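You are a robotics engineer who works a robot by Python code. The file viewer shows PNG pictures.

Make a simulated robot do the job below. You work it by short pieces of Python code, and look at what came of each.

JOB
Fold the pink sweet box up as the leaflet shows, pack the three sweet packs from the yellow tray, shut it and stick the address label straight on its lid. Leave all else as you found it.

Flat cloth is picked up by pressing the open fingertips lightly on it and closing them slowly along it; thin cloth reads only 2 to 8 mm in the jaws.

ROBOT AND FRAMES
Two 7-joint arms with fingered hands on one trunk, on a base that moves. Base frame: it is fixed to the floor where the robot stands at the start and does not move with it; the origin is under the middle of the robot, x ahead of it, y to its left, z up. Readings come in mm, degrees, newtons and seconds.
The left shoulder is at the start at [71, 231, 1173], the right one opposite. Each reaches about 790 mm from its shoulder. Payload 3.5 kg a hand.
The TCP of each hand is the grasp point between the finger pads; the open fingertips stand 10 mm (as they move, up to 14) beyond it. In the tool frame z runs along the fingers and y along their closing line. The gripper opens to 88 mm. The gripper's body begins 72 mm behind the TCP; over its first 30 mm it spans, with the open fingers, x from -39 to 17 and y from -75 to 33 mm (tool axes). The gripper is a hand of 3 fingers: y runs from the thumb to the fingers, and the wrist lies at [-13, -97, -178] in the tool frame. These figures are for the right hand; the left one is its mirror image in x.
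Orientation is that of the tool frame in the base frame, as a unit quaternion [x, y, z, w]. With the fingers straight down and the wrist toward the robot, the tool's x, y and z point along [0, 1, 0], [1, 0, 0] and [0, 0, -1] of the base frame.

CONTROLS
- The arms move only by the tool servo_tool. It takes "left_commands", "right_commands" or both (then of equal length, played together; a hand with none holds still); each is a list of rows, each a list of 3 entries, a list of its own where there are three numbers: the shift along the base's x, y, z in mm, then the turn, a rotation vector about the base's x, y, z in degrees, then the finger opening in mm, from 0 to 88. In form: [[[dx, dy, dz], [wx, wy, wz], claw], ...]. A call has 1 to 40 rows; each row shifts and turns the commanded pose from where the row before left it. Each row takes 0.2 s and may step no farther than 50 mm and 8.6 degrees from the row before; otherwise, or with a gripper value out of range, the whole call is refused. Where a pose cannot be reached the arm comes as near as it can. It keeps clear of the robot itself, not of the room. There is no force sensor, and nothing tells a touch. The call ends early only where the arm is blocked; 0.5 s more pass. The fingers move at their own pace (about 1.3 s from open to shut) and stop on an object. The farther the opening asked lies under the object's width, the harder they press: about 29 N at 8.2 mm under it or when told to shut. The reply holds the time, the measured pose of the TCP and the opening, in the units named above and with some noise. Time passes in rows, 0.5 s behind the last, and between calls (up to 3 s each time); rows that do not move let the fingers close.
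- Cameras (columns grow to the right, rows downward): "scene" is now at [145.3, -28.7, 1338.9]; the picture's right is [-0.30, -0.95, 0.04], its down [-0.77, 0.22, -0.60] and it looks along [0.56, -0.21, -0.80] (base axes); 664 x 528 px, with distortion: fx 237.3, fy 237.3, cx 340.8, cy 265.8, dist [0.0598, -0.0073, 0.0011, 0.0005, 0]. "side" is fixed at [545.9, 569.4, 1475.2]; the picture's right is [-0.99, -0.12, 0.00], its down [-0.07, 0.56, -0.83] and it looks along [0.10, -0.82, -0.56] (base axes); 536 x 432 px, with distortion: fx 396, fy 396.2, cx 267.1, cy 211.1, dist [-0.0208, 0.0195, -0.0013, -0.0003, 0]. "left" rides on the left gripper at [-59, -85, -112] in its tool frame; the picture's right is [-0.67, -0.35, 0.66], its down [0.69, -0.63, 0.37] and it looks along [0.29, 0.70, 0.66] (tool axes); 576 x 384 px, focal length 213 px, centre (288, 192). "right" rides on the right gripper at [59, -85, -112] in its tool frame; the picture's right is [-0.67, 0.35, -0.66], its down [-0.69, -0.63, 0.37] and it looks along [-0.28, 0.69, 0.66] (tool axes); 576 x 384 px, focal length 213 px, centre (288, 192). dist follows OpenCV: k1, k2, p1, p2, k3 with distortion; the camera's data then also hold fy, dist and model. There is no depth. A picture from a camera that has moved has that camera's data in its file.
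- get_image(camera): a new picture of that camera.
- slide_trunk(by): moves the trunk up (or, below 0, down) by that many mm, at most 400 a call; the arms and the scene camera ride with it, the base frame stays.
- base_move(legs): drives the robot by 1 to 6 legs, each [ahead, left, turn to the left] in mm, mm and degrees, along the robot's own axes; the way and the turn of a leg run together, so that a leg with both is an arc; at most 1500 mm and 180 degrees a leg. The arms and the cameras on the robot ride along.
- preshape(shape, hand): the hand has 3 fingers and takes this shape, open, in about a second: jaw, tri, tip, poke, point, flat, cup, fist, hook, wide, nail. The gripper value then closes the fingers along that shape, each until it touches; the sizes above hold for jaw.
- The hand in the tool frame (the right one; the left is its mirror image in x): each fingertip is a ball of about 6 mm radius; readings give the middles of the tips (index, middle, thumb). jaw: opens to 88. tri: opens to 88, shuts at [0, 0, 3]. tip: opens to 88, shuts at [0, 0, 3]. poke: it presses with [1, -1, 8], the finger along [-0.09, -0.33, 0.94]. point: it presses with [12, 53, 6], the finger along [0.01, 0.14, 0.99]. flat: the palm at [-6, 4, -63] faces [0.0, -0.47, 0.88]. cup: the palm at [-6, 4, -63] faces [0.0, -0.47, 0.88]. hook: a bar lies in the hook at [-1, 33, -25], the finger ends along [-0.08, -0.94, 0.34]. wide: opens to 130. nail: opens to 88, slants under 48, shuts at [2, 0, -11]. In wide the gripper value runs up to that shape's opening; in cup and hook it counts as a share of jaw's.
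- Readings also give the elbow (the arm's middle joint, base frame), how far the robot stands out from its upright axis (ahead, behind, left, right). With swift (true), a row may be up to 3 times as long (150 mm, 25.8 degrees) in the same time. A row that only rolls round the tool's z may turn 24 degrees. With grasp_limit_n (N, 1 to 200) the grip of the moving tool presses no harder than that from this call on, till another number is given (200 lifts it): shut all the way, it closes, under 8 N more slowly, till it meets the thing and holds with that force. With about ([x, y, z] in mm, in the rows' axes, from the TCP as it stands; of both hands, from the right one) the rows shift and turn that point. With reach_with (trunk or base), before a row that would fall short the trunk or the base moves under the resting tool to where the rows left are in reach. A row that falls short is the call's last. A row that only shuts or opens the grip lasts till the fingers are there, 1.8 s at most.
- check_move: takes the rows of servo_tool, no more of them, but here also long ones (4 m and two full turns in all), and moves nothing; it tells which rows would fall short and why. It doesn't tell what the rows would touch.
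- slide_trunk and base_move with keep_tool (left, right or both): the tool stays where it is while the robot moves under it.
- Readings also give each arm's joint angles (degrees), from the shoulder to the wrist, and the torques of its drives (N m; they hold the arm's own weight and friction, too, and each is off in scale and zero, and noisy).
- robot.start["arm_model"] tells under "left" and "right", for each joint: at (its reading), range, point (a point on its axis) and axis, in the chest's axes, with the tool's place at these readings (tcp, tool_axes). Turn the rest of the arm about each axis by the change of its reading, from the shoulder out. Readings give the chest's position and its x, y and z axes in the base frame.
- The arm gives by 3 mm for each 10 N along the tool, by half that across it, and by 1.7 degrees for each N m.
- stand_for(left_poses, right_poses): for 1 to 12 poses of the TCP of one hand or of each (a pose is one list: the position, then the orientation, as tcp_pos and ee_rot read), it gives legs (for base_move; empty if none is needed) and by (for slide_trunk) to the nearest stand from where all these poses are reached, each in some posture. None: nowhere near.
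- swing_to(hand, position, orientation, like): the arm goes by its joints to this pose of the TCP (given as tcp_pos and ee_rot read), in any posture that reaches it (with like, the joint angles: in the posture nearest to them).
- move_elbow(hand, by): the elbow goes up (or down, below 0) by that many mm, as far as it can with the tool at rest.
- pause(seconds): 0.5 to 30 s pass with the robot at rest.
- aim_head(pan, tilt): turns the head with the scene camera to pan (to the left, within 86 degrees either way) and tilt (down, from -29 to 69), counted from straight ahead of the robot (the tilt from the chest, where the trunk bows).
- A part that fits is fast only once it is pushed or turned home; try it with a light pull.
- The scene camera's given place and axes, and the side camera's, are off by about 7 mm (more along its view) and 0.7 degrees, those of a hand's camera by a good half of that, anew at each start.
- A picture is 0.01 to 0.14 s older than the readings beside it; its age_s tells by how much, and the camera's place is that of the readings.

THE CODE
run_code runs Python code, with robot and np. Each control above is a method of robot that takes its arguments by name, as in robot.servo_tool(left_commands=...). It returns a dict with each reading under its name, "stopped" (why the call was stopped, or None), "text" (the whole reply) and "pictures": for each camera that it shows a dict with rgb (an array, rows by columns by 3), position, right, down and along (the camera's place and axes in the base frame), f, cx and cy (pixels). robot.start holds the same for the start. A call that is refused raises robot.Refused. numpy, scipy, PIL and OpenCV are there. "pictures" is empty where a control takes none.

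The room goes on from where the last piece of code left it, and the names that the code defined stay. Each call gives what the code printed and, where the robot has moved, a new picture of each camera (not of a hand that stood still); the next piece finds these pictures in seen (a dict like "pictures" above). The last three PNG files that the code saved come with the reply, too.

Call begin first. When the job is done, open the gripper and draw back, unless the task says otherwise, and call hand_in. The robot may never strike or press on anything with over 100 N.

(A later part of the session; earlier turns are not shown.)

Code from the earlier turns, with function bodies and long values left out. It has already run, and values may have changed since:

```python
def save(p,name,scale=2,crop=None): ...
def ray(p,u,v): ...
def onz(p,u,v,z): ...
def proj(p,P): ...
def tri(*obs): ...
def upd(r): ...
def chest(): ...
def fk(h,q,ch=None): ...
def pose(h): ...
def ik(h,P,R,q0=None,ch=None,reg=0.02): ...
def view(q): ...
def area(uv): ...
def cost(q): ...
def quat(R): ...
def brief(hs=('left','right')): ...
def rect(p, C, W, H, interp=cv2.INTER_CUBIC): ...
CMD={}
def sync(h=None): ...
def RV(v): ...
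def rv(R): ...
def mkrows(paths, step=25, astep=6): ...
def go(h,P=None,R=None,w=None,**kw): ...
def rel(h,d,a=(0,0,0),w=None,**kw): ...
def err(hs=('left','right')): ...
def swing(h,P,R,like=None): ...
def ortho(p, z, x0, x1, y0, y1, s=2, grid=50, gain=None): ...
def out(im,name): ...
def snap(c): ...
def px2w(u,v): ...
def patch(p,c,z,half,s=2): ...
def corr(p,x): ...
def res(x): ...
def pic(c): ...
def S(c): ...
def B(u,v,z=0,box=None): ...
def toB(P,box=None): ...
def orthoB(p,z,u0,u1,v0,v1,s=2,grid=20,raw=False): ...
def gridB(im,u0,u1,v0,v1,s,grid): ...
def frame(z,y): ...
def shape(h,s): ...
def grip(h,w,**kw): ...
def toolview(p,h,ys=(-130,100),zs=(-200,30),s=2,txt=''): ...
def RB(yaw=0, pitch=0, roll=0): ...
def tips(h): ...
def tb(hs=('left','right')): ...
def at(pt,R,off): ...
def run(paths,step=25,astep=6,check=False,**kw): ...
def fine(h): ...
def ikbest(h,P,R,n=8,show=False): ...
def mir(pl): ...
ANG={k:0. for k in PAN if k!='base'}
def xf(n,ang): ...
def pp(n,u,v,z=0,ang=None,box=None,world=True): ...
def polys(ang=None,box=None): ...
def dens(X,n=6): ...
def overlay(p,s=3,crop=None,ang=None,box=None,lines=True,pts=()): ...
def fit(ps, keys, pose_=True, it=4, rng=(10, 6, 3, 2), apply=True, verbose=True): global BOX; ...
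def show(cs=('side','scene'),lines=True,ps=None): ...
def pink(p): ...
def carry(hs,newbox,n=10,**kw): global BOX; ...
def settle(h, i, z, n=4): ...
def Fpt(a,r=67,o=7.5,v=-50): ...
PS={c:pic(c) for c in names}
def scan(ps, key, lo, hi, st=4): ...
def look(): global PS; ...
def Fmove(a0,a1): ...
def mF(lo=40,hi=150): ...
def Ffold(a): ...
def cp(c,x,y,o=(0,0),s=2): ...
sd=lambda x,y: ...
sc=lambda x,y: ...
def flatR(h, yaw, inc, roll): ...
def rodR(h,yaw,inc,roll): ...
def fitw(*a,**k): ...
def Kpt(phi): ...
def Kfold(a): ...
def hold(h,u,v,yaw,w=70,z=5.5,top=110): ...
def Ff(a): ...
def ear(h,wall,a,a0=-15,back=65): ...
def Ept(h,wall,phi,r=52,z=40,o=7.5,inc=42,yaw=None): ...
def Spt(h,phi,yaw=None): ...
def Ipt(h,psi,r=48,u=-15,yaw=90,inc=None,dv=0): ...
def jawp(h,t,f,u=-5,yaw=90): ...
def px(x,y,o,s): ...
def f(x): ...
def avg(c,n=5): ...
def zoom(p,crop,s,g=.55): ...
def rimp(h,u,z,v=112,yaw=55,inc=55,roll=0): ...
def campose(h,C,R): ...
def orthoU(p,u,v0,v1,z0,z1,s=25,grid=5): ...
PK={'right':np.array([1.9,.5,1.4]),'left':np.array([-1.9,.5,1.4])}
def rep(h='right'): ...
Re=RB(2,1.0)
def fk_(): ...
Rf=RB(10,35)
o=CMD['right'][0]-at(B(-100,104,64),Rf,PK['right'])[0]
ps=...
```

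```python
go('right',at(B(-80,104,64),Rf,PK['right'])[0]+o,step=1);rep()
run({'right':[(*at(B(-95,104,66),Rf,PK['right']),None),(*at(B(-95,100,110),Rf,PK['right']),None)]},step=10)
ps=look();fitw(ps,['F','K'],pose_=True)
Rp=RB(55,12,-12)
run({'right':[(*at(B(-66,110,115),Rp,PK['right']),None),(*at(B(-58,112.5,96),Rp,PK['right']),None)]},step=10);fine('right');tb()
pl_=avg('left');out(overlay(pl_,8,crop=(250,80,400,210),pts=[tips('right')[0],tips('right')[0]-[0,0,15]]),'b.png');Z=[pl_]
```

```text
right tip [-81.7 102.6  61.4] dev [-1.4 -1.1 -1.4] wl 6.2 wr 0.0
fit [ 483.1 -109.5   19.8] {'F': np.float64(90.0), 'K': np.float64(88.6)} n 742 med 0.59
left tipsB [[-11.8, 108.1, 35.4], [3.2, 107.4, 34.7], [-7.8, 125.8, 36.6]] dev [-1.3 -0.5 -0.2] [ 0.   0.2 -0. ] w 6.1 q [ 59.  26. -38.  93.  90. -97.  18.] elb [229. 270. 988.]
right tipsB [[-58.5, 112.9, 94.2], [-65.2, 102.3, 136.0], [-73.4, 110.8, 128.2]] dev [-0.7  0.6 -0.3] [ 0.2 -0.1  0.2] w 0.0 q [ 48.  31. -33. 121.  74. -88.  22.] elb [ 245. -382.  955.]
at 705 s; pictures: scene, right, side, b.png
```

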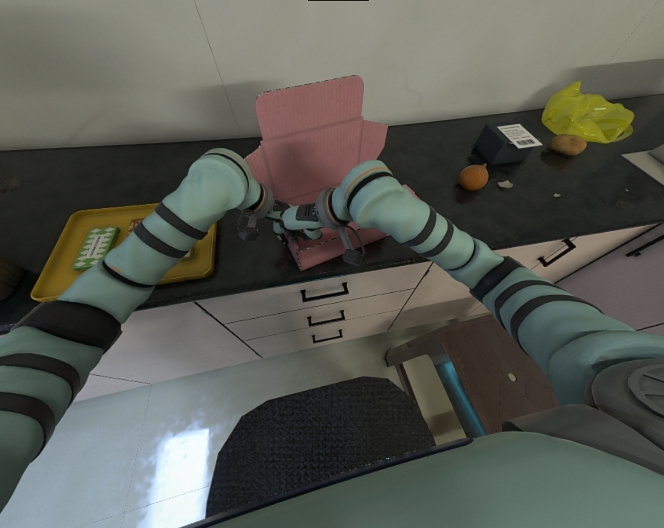

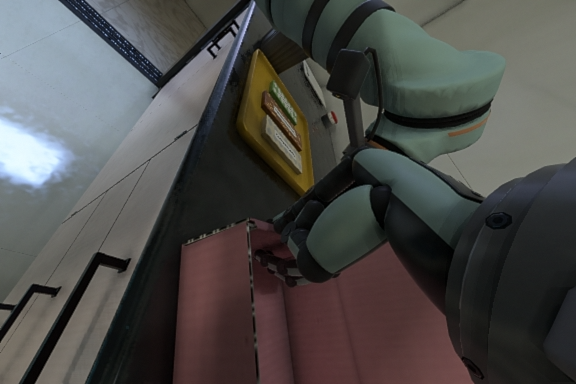

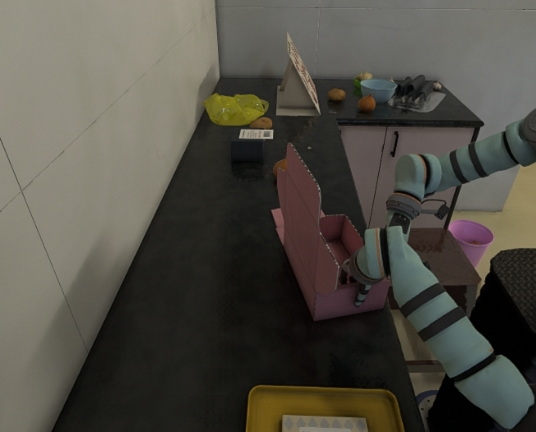

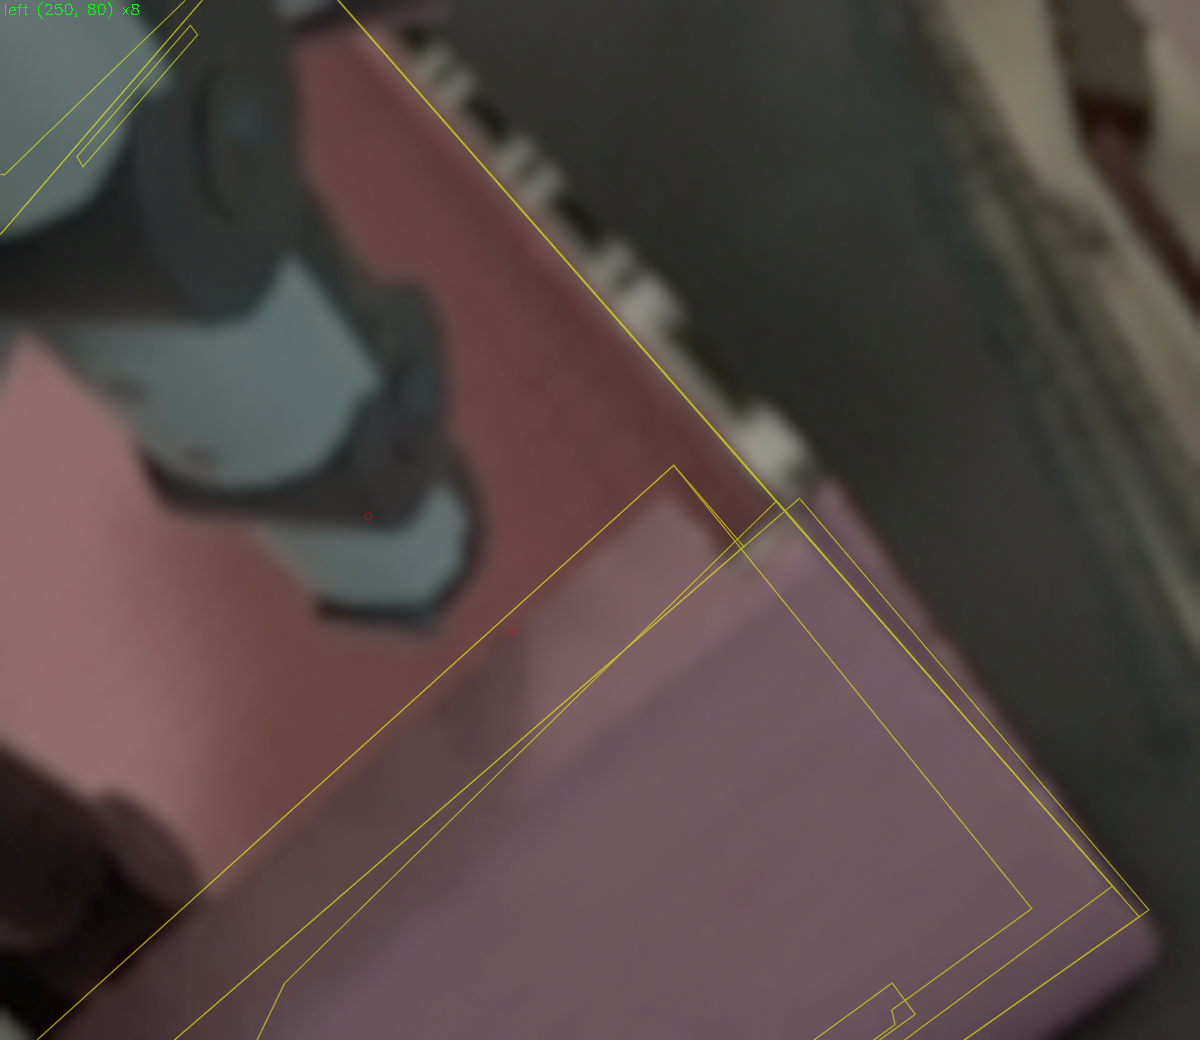

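```python
rel('right',[0,0,-7],step=2);rep()
for k in range(4):
    rel('right',[0,0,-2],step=1);rep()
Z.append(avg('left'));tb()
for k,z in enumerate(Z): out(zoom(z,(290,110,400,200),10),'abc'[k]+'.png')
```

```text
right tip [-58.5 114.2  88. ] dev [-0.7  2.   0.5] wl 6.1 wr 0.0
right tip [-59.4 114.8  86.9] dev [-1.6  2.5  1.4] wl 6.1 wr 0.0
right tip [-58.8 115.1  86.2] dev [-1.   2.8  2.7] wl 6.1 wr 0.0
right tip [-60.5 113.6  86.2] dev [-1.3  2.3  4.4] wl 6.1 wr 0.0
right tip [-60.3 114.   85.2] dev [-1.7  2.2  6.5] wl 6.1 wr 0.0
left tipsB [[-12.2, 106.3, 35.2], [2.0, 105.9, 33.7], [-8.2, 125.8, 36.4]] dev [-1.7 -0.5 -0.3] [ 0.1  0.1 -0. ] w 6.1 q [ 59.  26. -38.  93.  90. -97.  17.] elb [226. 273. 986.]
right tipsB [[-60.3, 114.0, 85.2], [-66.5, 103.9, 127.8], [-74.6, 112.4, 119.9]] dev [-1.7  2.2  6.5] [ 0.4 -0.3  0. ] w 0.0 q [ 46.  30. -33. 121.  73. -87.  20.] elb [ 236. -377.  949.]
at 708 s; pictures: scene, right, side, a.png, b.png
```

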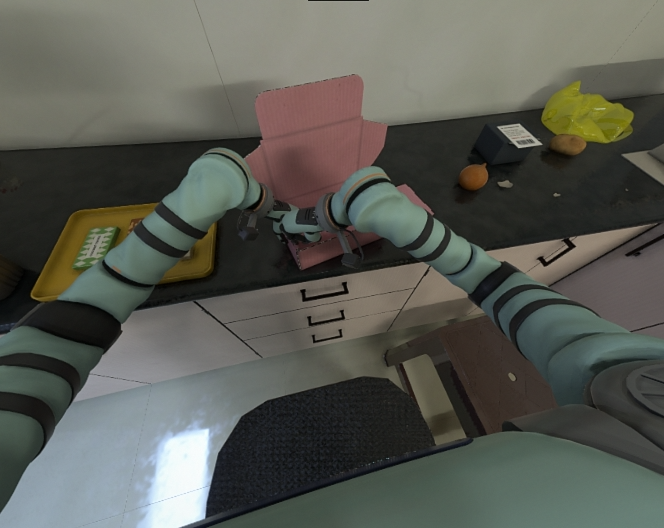

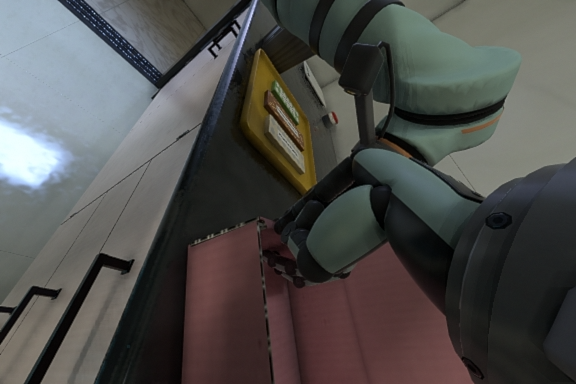

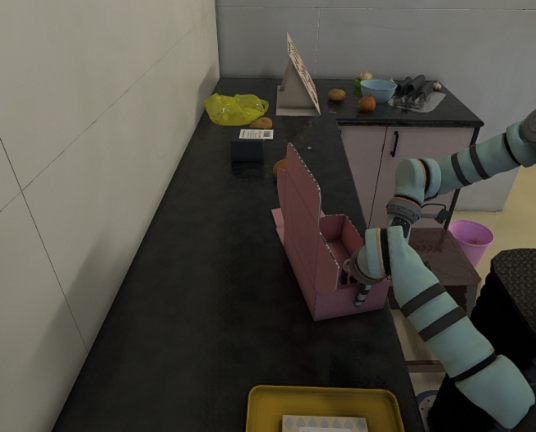

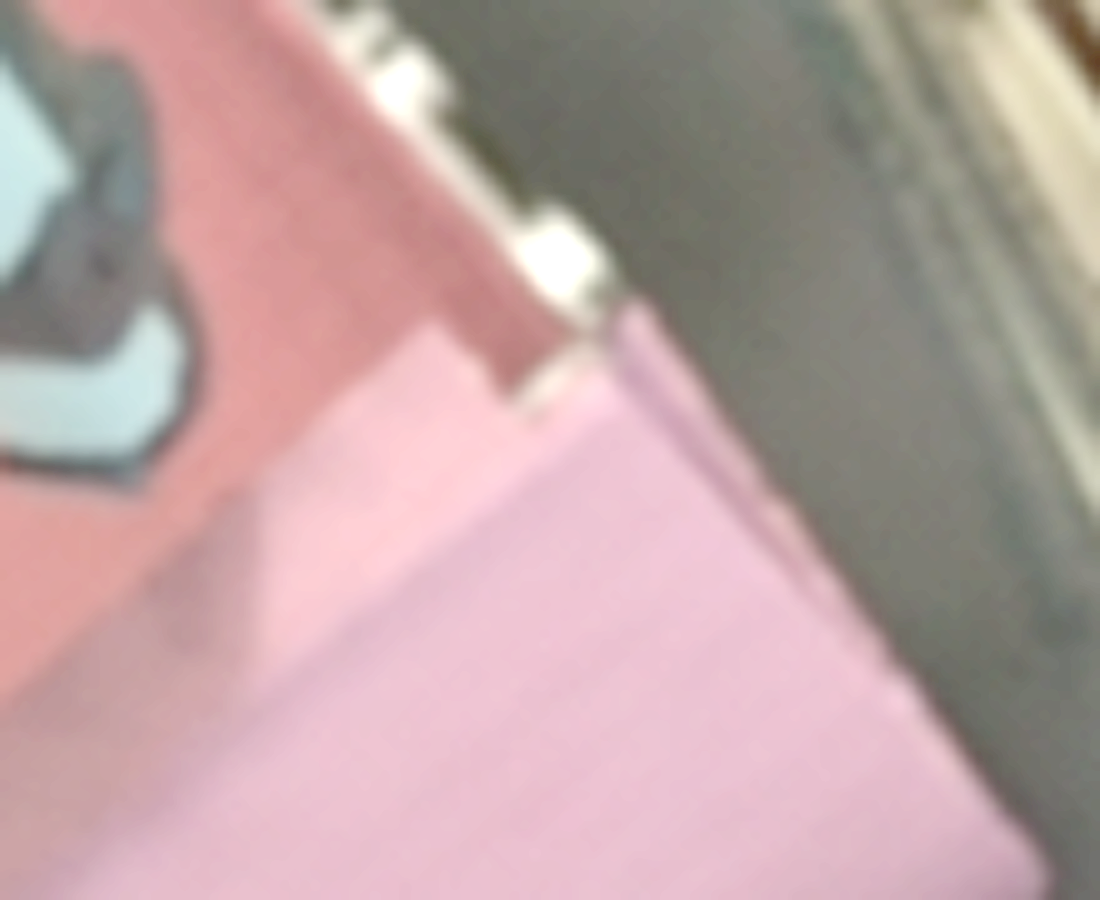

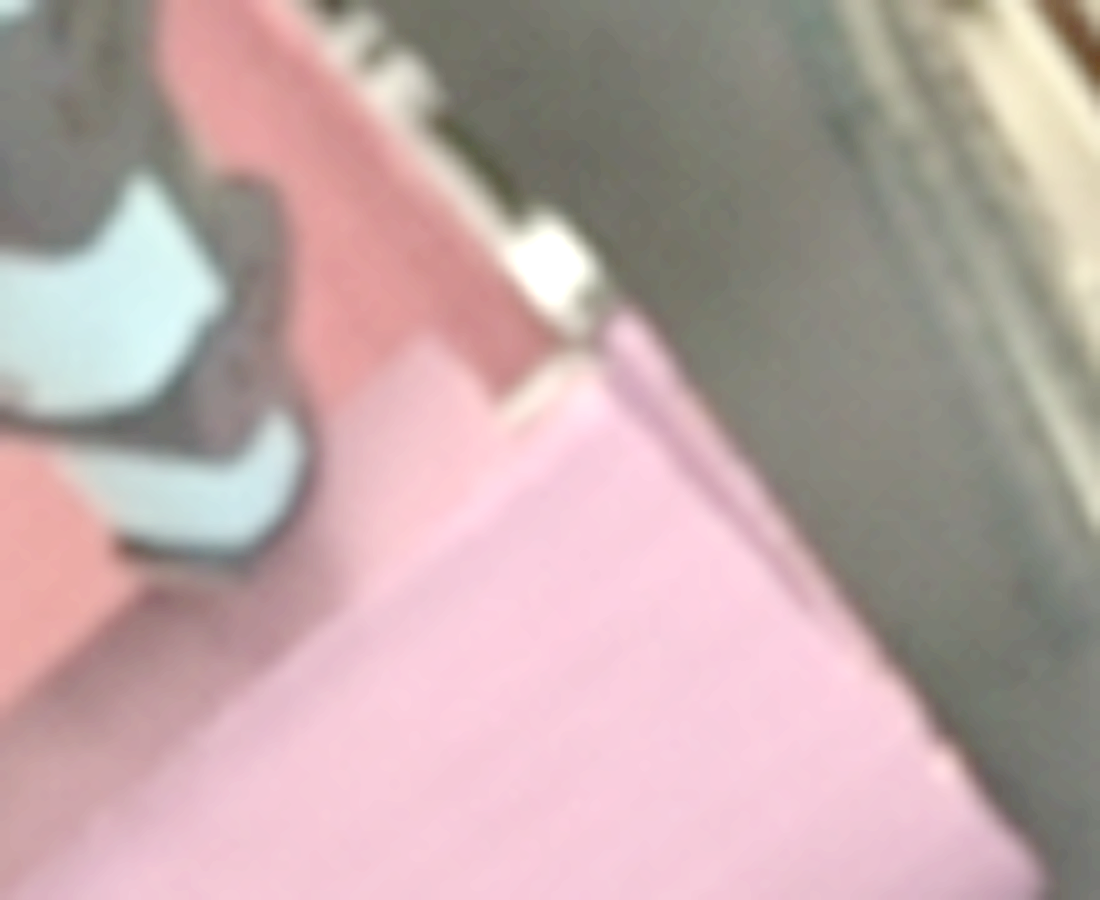

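```python
Z=[]
grip('left',0,grasp_limit_n=200) if False else None
for w in (10,14,20,34):
    grip('left',w,grasp_limit_n=200);upd(robot.pause(seconds=.5));rep();print(toB(tips('left')).round(1).tolist());Z.append(avg('left'))
for k,z in enumerate(Z[::2]): out(zoom(z,(290,110,400,200),10),'abc'[k]+'.png')
out(zoom(avg('right'),(200,190,340,320),8),'c.png')
```

```text
right tip [-57.9 115.3  84.2] dev [-0.3  2.3  5.4] wl 8.3 wr 0.0
[[-11.9, 106.6, 34.8], [1.6, 104.2, 33.9], [-9.7, 127.3, 37.0]]
right tip [-57.8 115.3  83.9] dev [-0.2  2.2  5.1] wl 13.2 wr 0.0
[[-11.4, 100.7, 33.2], [2.8, 100.7, 33.2], [-9.2, 126.6, 36.7]]
right tip [-59.2 114.   83.9] dev [-1.8  2.2  3.9] wl 17.7 wr 0.0
[[-12.6, 99.1, 32.5], [2.6, 98.9, 33.4], [-8.6, 131.3, 36.8]]
right tip [-59.2 114.   83.9] dev [-1.8  2.2  3.9] wl 31.0 wr 0.0
[[-11.5, 91.6, 32.5], [3.7, 92.8, 33.7], [-9.8, 137.1, 37.2]]
at 714 s; pictures: scene, left, side, a.png, b.png, c.png
```

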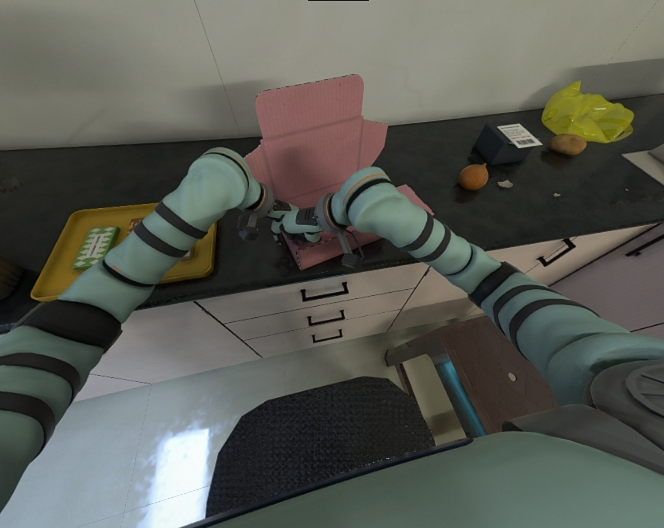

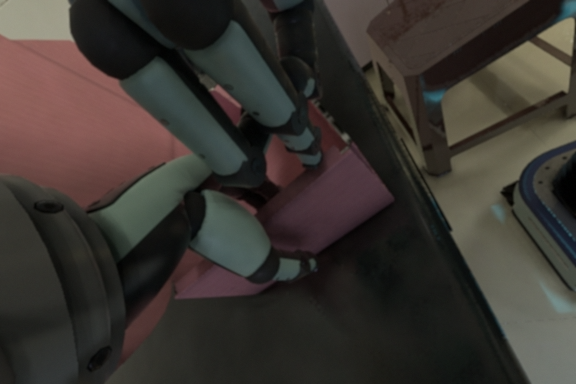

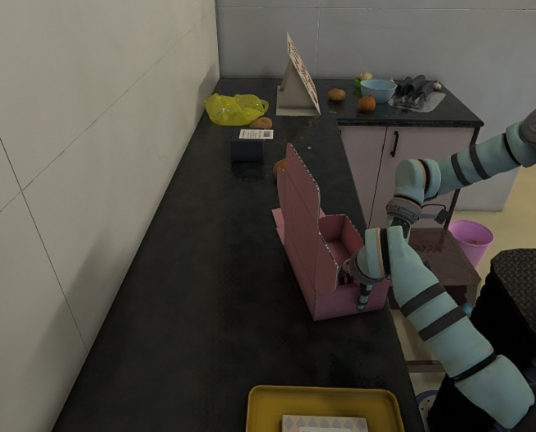

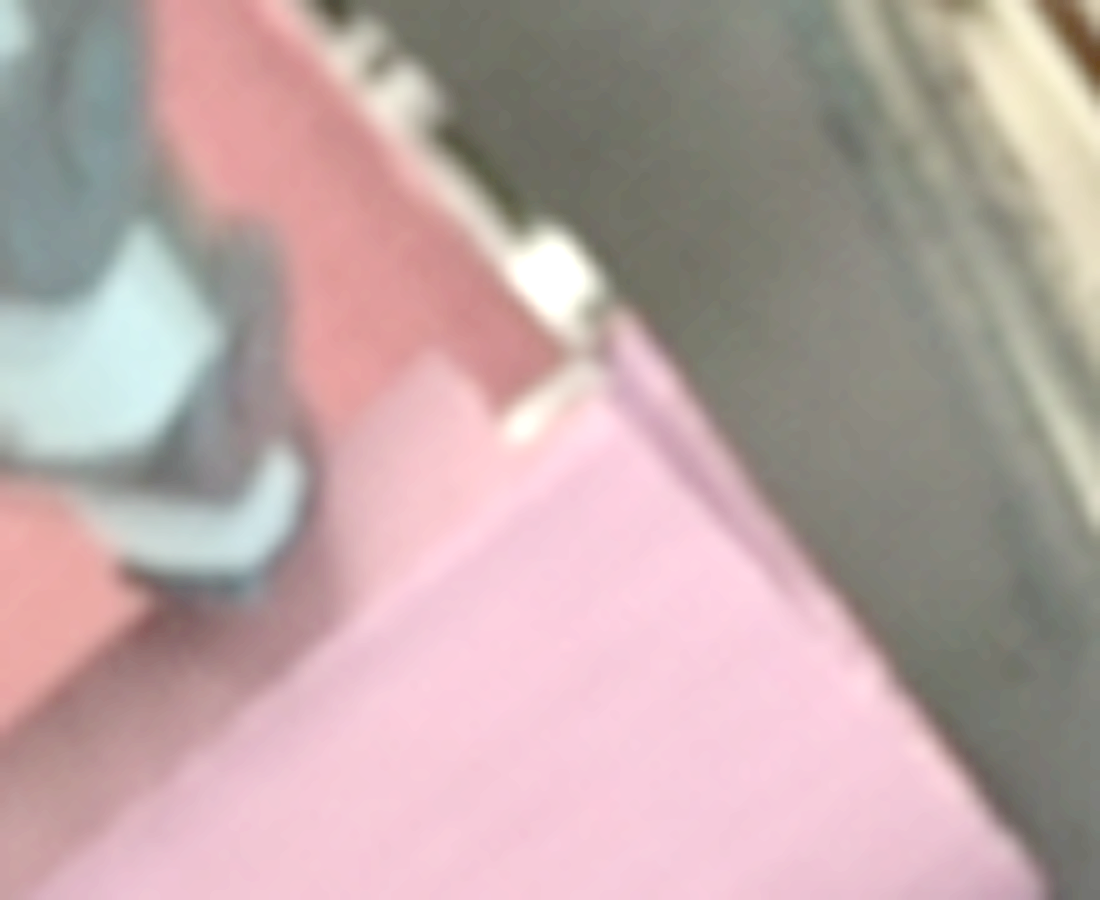

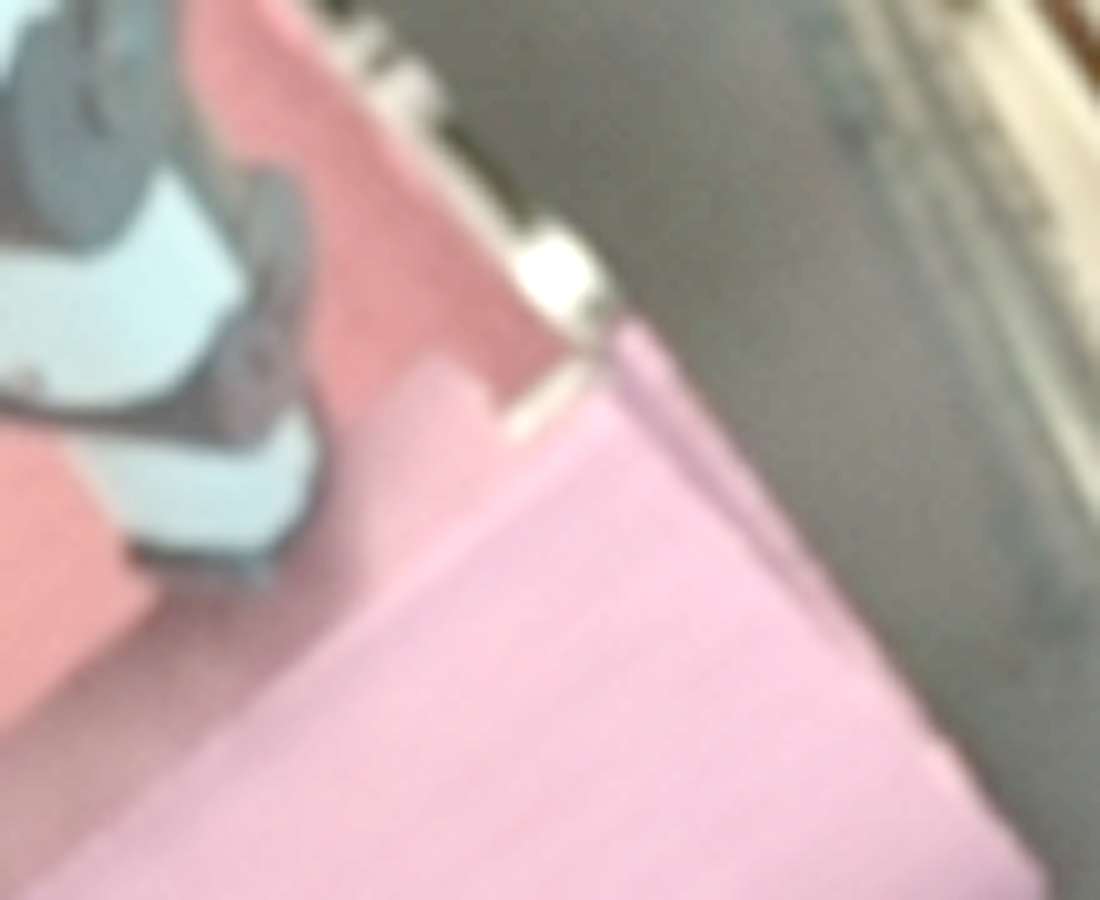

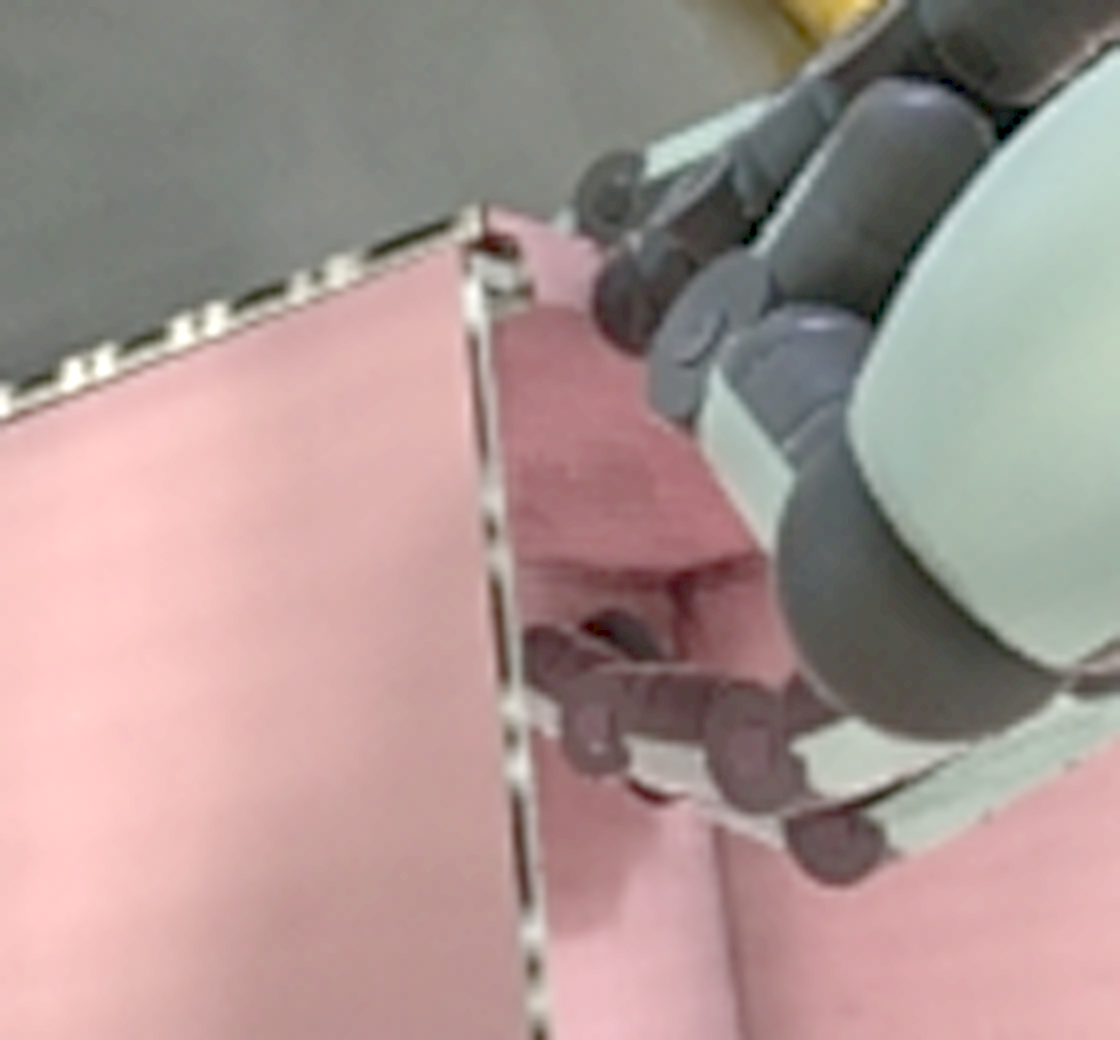

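```python
rel('right',[0,0,-2],step=1);rep();upd(robot.pause(seconds=1))
rel('right',[0,0,8],step=1);rep();rel('right',[0,0,12],step=3);rep();upd(robot.pause(seconds=1))
out(zoom(avg('left'),(290,110,400,200),10),'a.png');out(zoom(avg('right'),(200,190,340,320),8),'b.png')
ps=look();fitw(ps,['F','K'],pose_=True)
```

```text
right tip [-60.4 115.2  83.2] dev [-2.2  2.2  5.8] wl 31.0 wr 0.0
right tip [-57.1 116.5  85.1] dev [-1.9  2.5 -0.8] wl 31.0 wr 0.0
right tip [-58.8 113.4  98.6] dev [-1.   1.1  0.4] wl 31.0 wr 0.0
fit [ 482.7 -107.3   19.5] {'F': np.float64(87.9), 'K': np.float64(88.2)} n 478 med 0.4
at 720 s; pictures: scene, right, side, a.png, b.png
```

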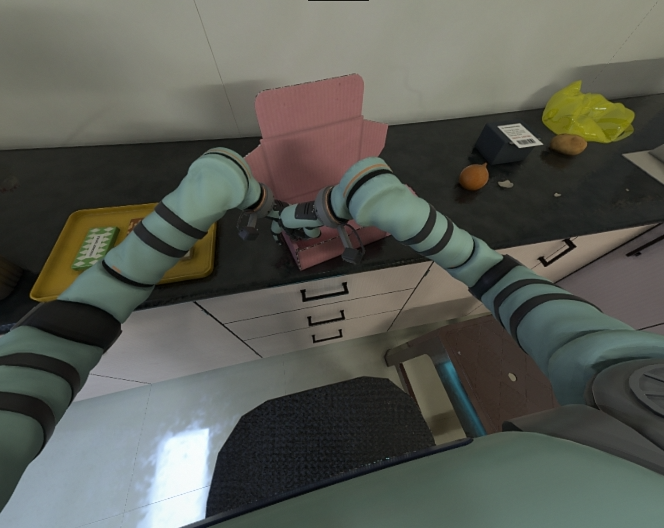

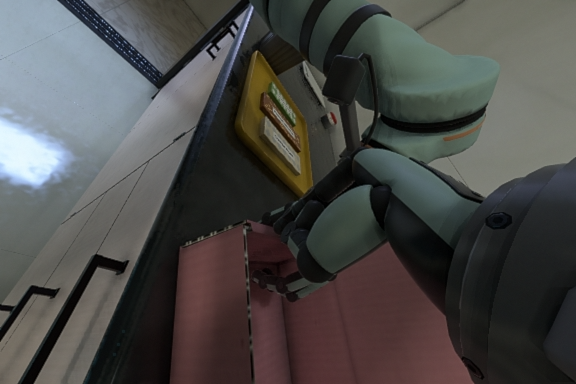

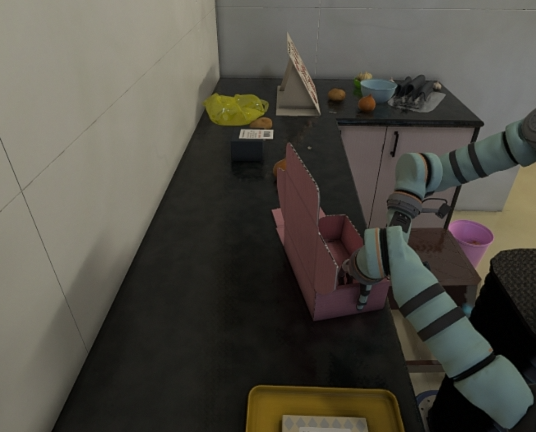

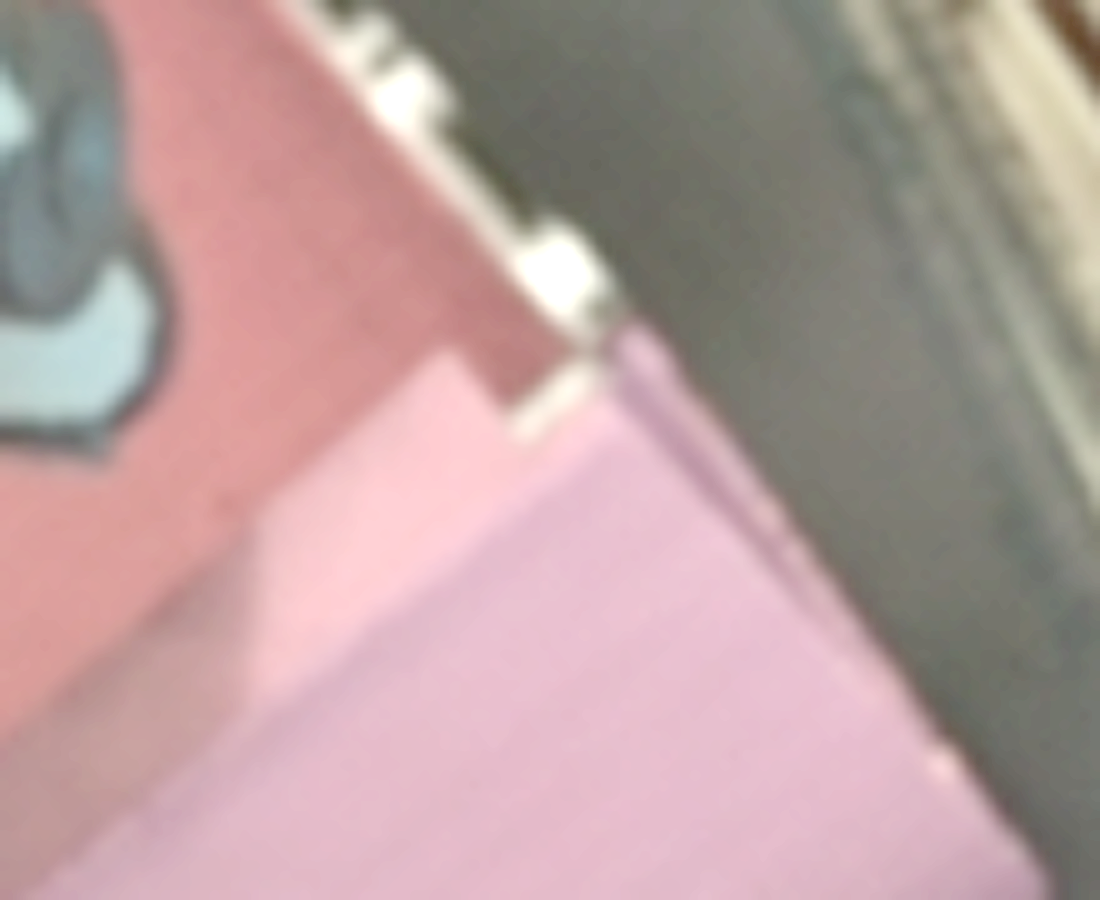

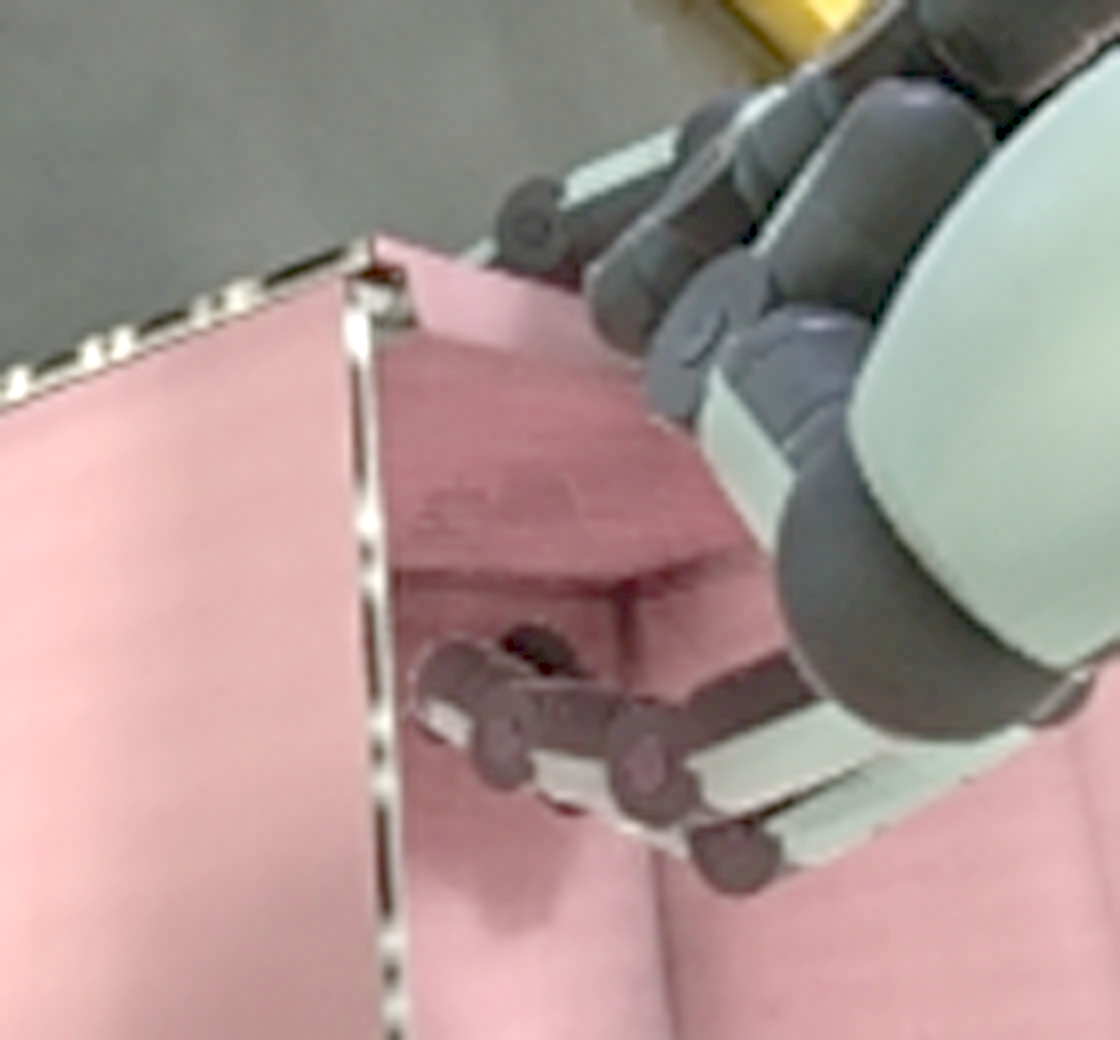

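```python
run({'right':[(*at(B(-60,100,130),Rp,PK['right']),None),(B(-40,0,140),RB(65,5),None)]},step=15)
run({'left':[(CMD['left'][0]+[0,0,75],None,40),(B(-40,190,180),RB(-80,0),70)]},step=15)
run({'right':[(B(5,40,110),RB(80,-5),None),(B(10,50,45),RB(85,-5),None)]},step=15)
ps=look();ANG.update(Rl=85,Il=95);fitw(ps,['F','K','Wl'],pose_=True)
pr=avg('right');c=proj(pr,B(0,111,0))[0].astype(int);out(zoom(pr,(c[0]-90,c[1]-80,c[0]+70,c[1]+70),7),'a.png');out(overlay(PS['scene'],4.5),'b.png');out(overlay(PS['side'],4),'c.png');tb()
```

```text
fit [ 481.  -107.4   19.5] {'F': np.float64(88.3), 'K': np.float64(87.9), 'Wl': np.float64(11.0)} n 715 med 0.68
left tipsB [[-37.6, 150.6, 174.6], [-22.3, 152.9, 175.9], [-48.0, 232.9, 176.4]] dev [-1.9  2.  -1. ] [0.1 0.  0.2] w 71.8 q [  64.   46.  -29.  116.  111. -104.   38.] elb [ 220.  360. 1062.]
right tipsB [[7.5, 52.3, 41.5], [17.1, 51.7, 83.4], [4.1, 52.9, 77.8]] dev [-2.3  2.7 -1.3] [-0.1  0.1  0.1] w 0.0 q [  65.   26.  -35.   74.  113. -107.  -19.] elb [ 298. -325. 1016.]
at 728 s; pictures: scene, right, left, side, a.png, b.png, c.png
```

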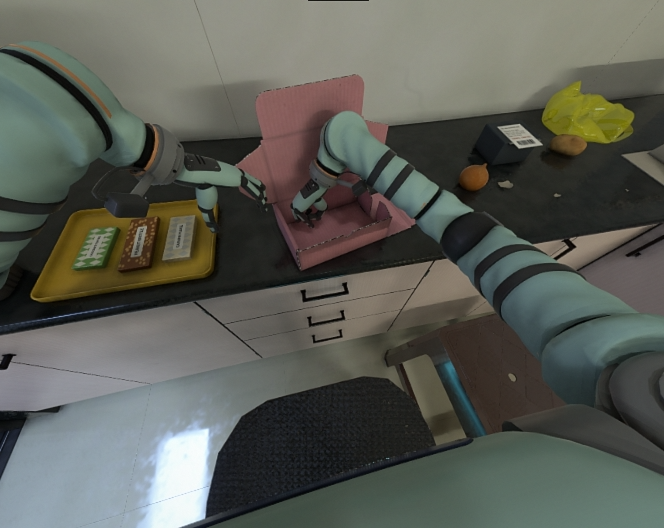

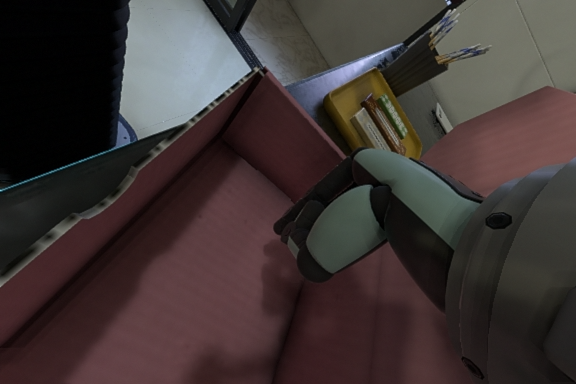

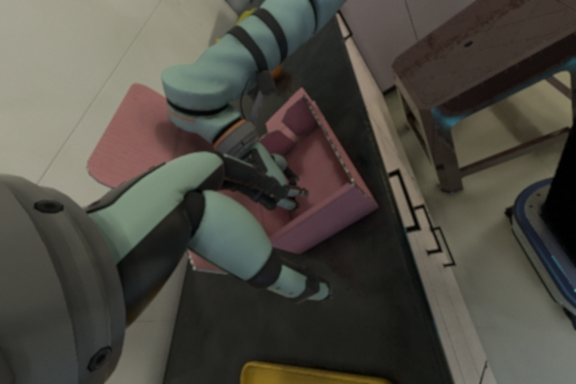

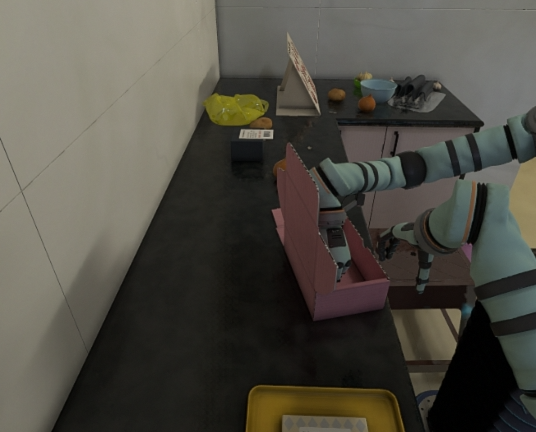

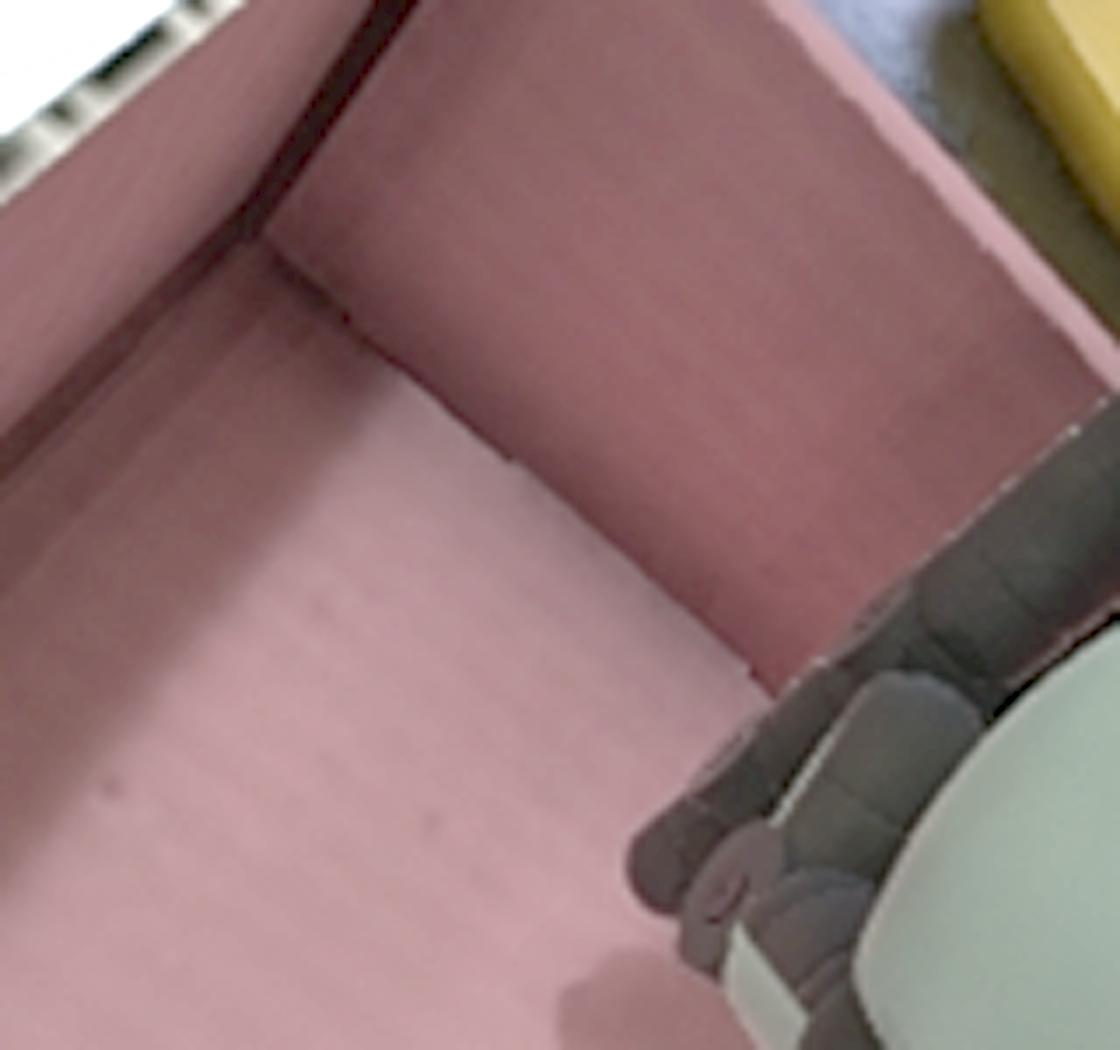

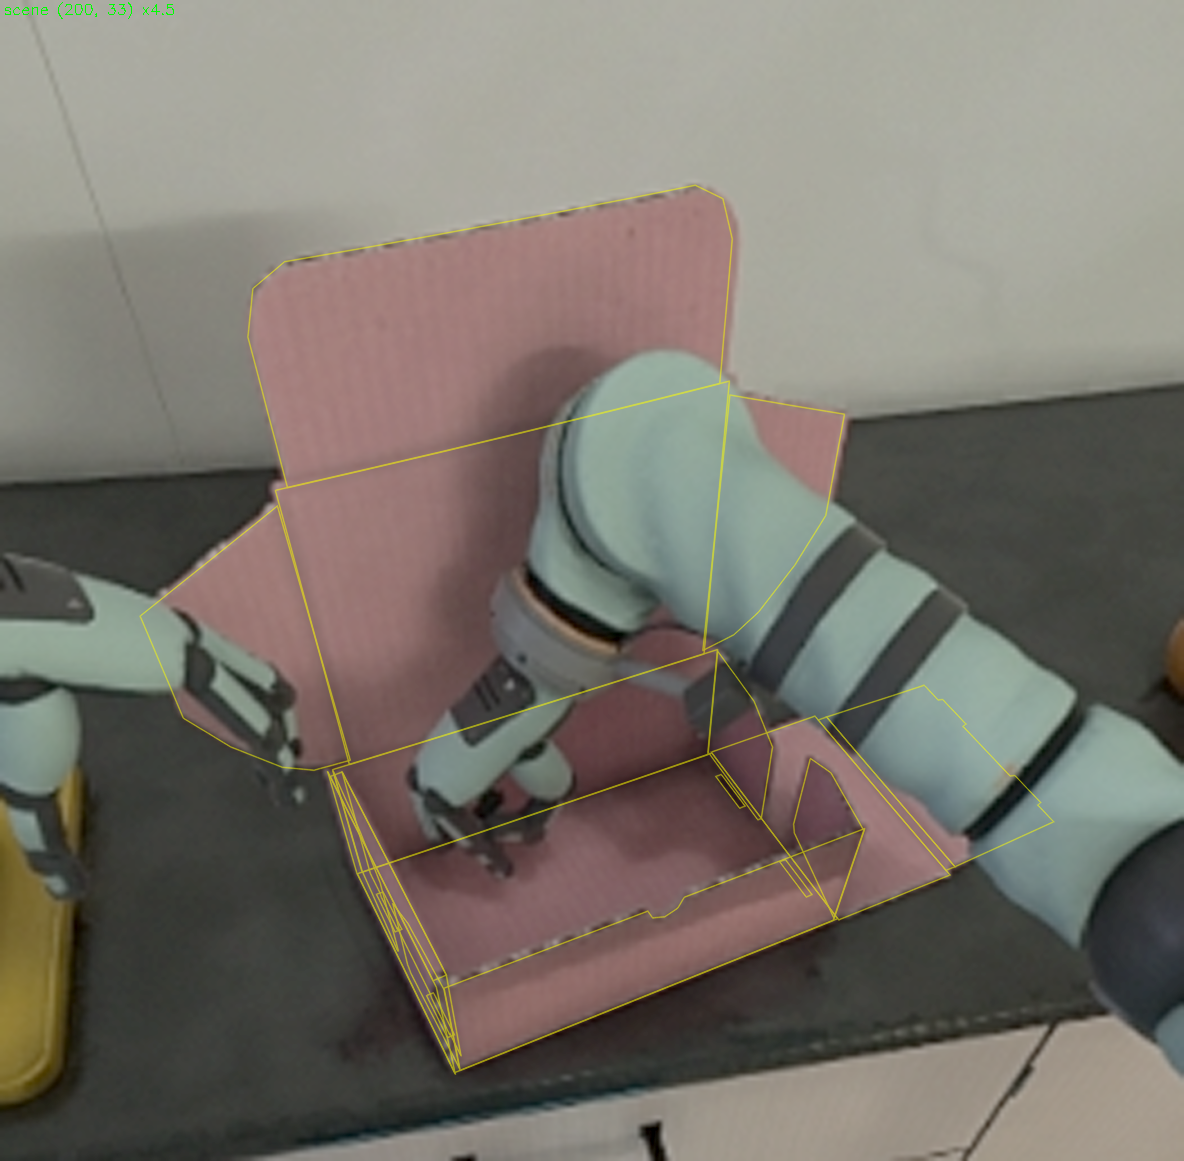

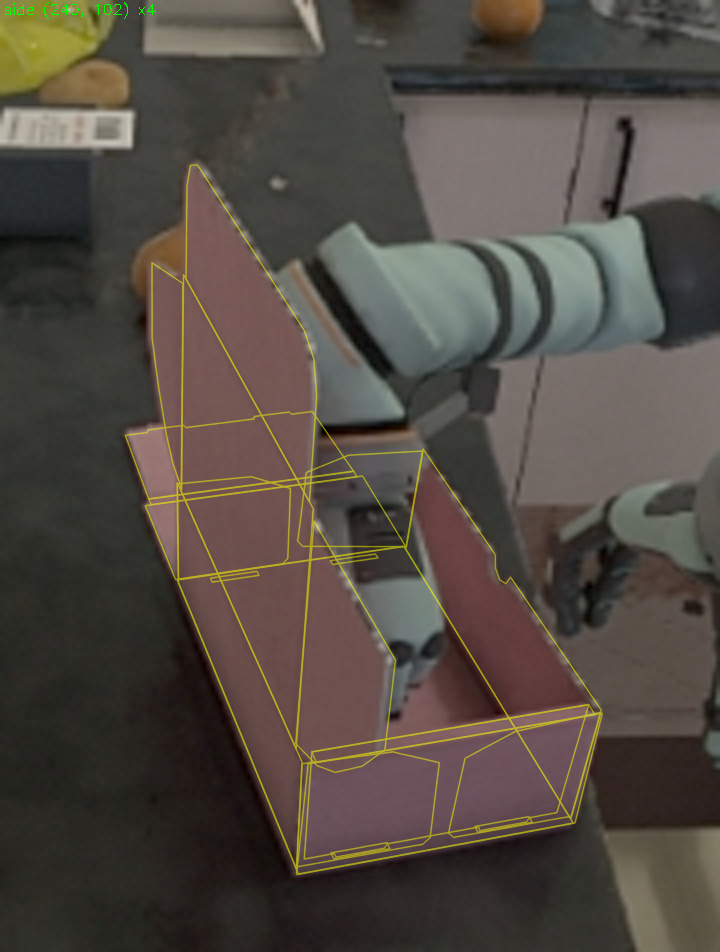

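```python
run({'right':[(*at(B(-10,12,40),RB(60,12),PK['right']),None)]},step=15)
def arc(h,Pv,deg,n=8,P0=None,R0=None):
    P0=CMD[h][0] if P0 is None else P0;R0=CMD[h][1] if R0 is None else R0
    return [(Pv+RV([0,0,deg*k/n])@(P0-Pv),RV([0,0,deg*k/n])@R0,None) for k in range(1,n+1)]
Pv=B(-10,12,0);Pp,Rpn,_=jawp('left',(135,42),(95,42),u=-15)
path=[(Pp+[0,0,70],Rpn,40),(Pp,Rpn,40)]+arc('left',Pv,-39,P0=Pp,R0=Rpn)
run({'left':path},step=25,check=True)
```

```text
16 every row is in reach
left fingertips at the last pose, as now bent (base frame): [[478.0, -38.0, 893.0], [492.0, -43.0, 894.0], [510.0, 38.0, 894.0]]
at 730 s; pictures: scene, right, side
```

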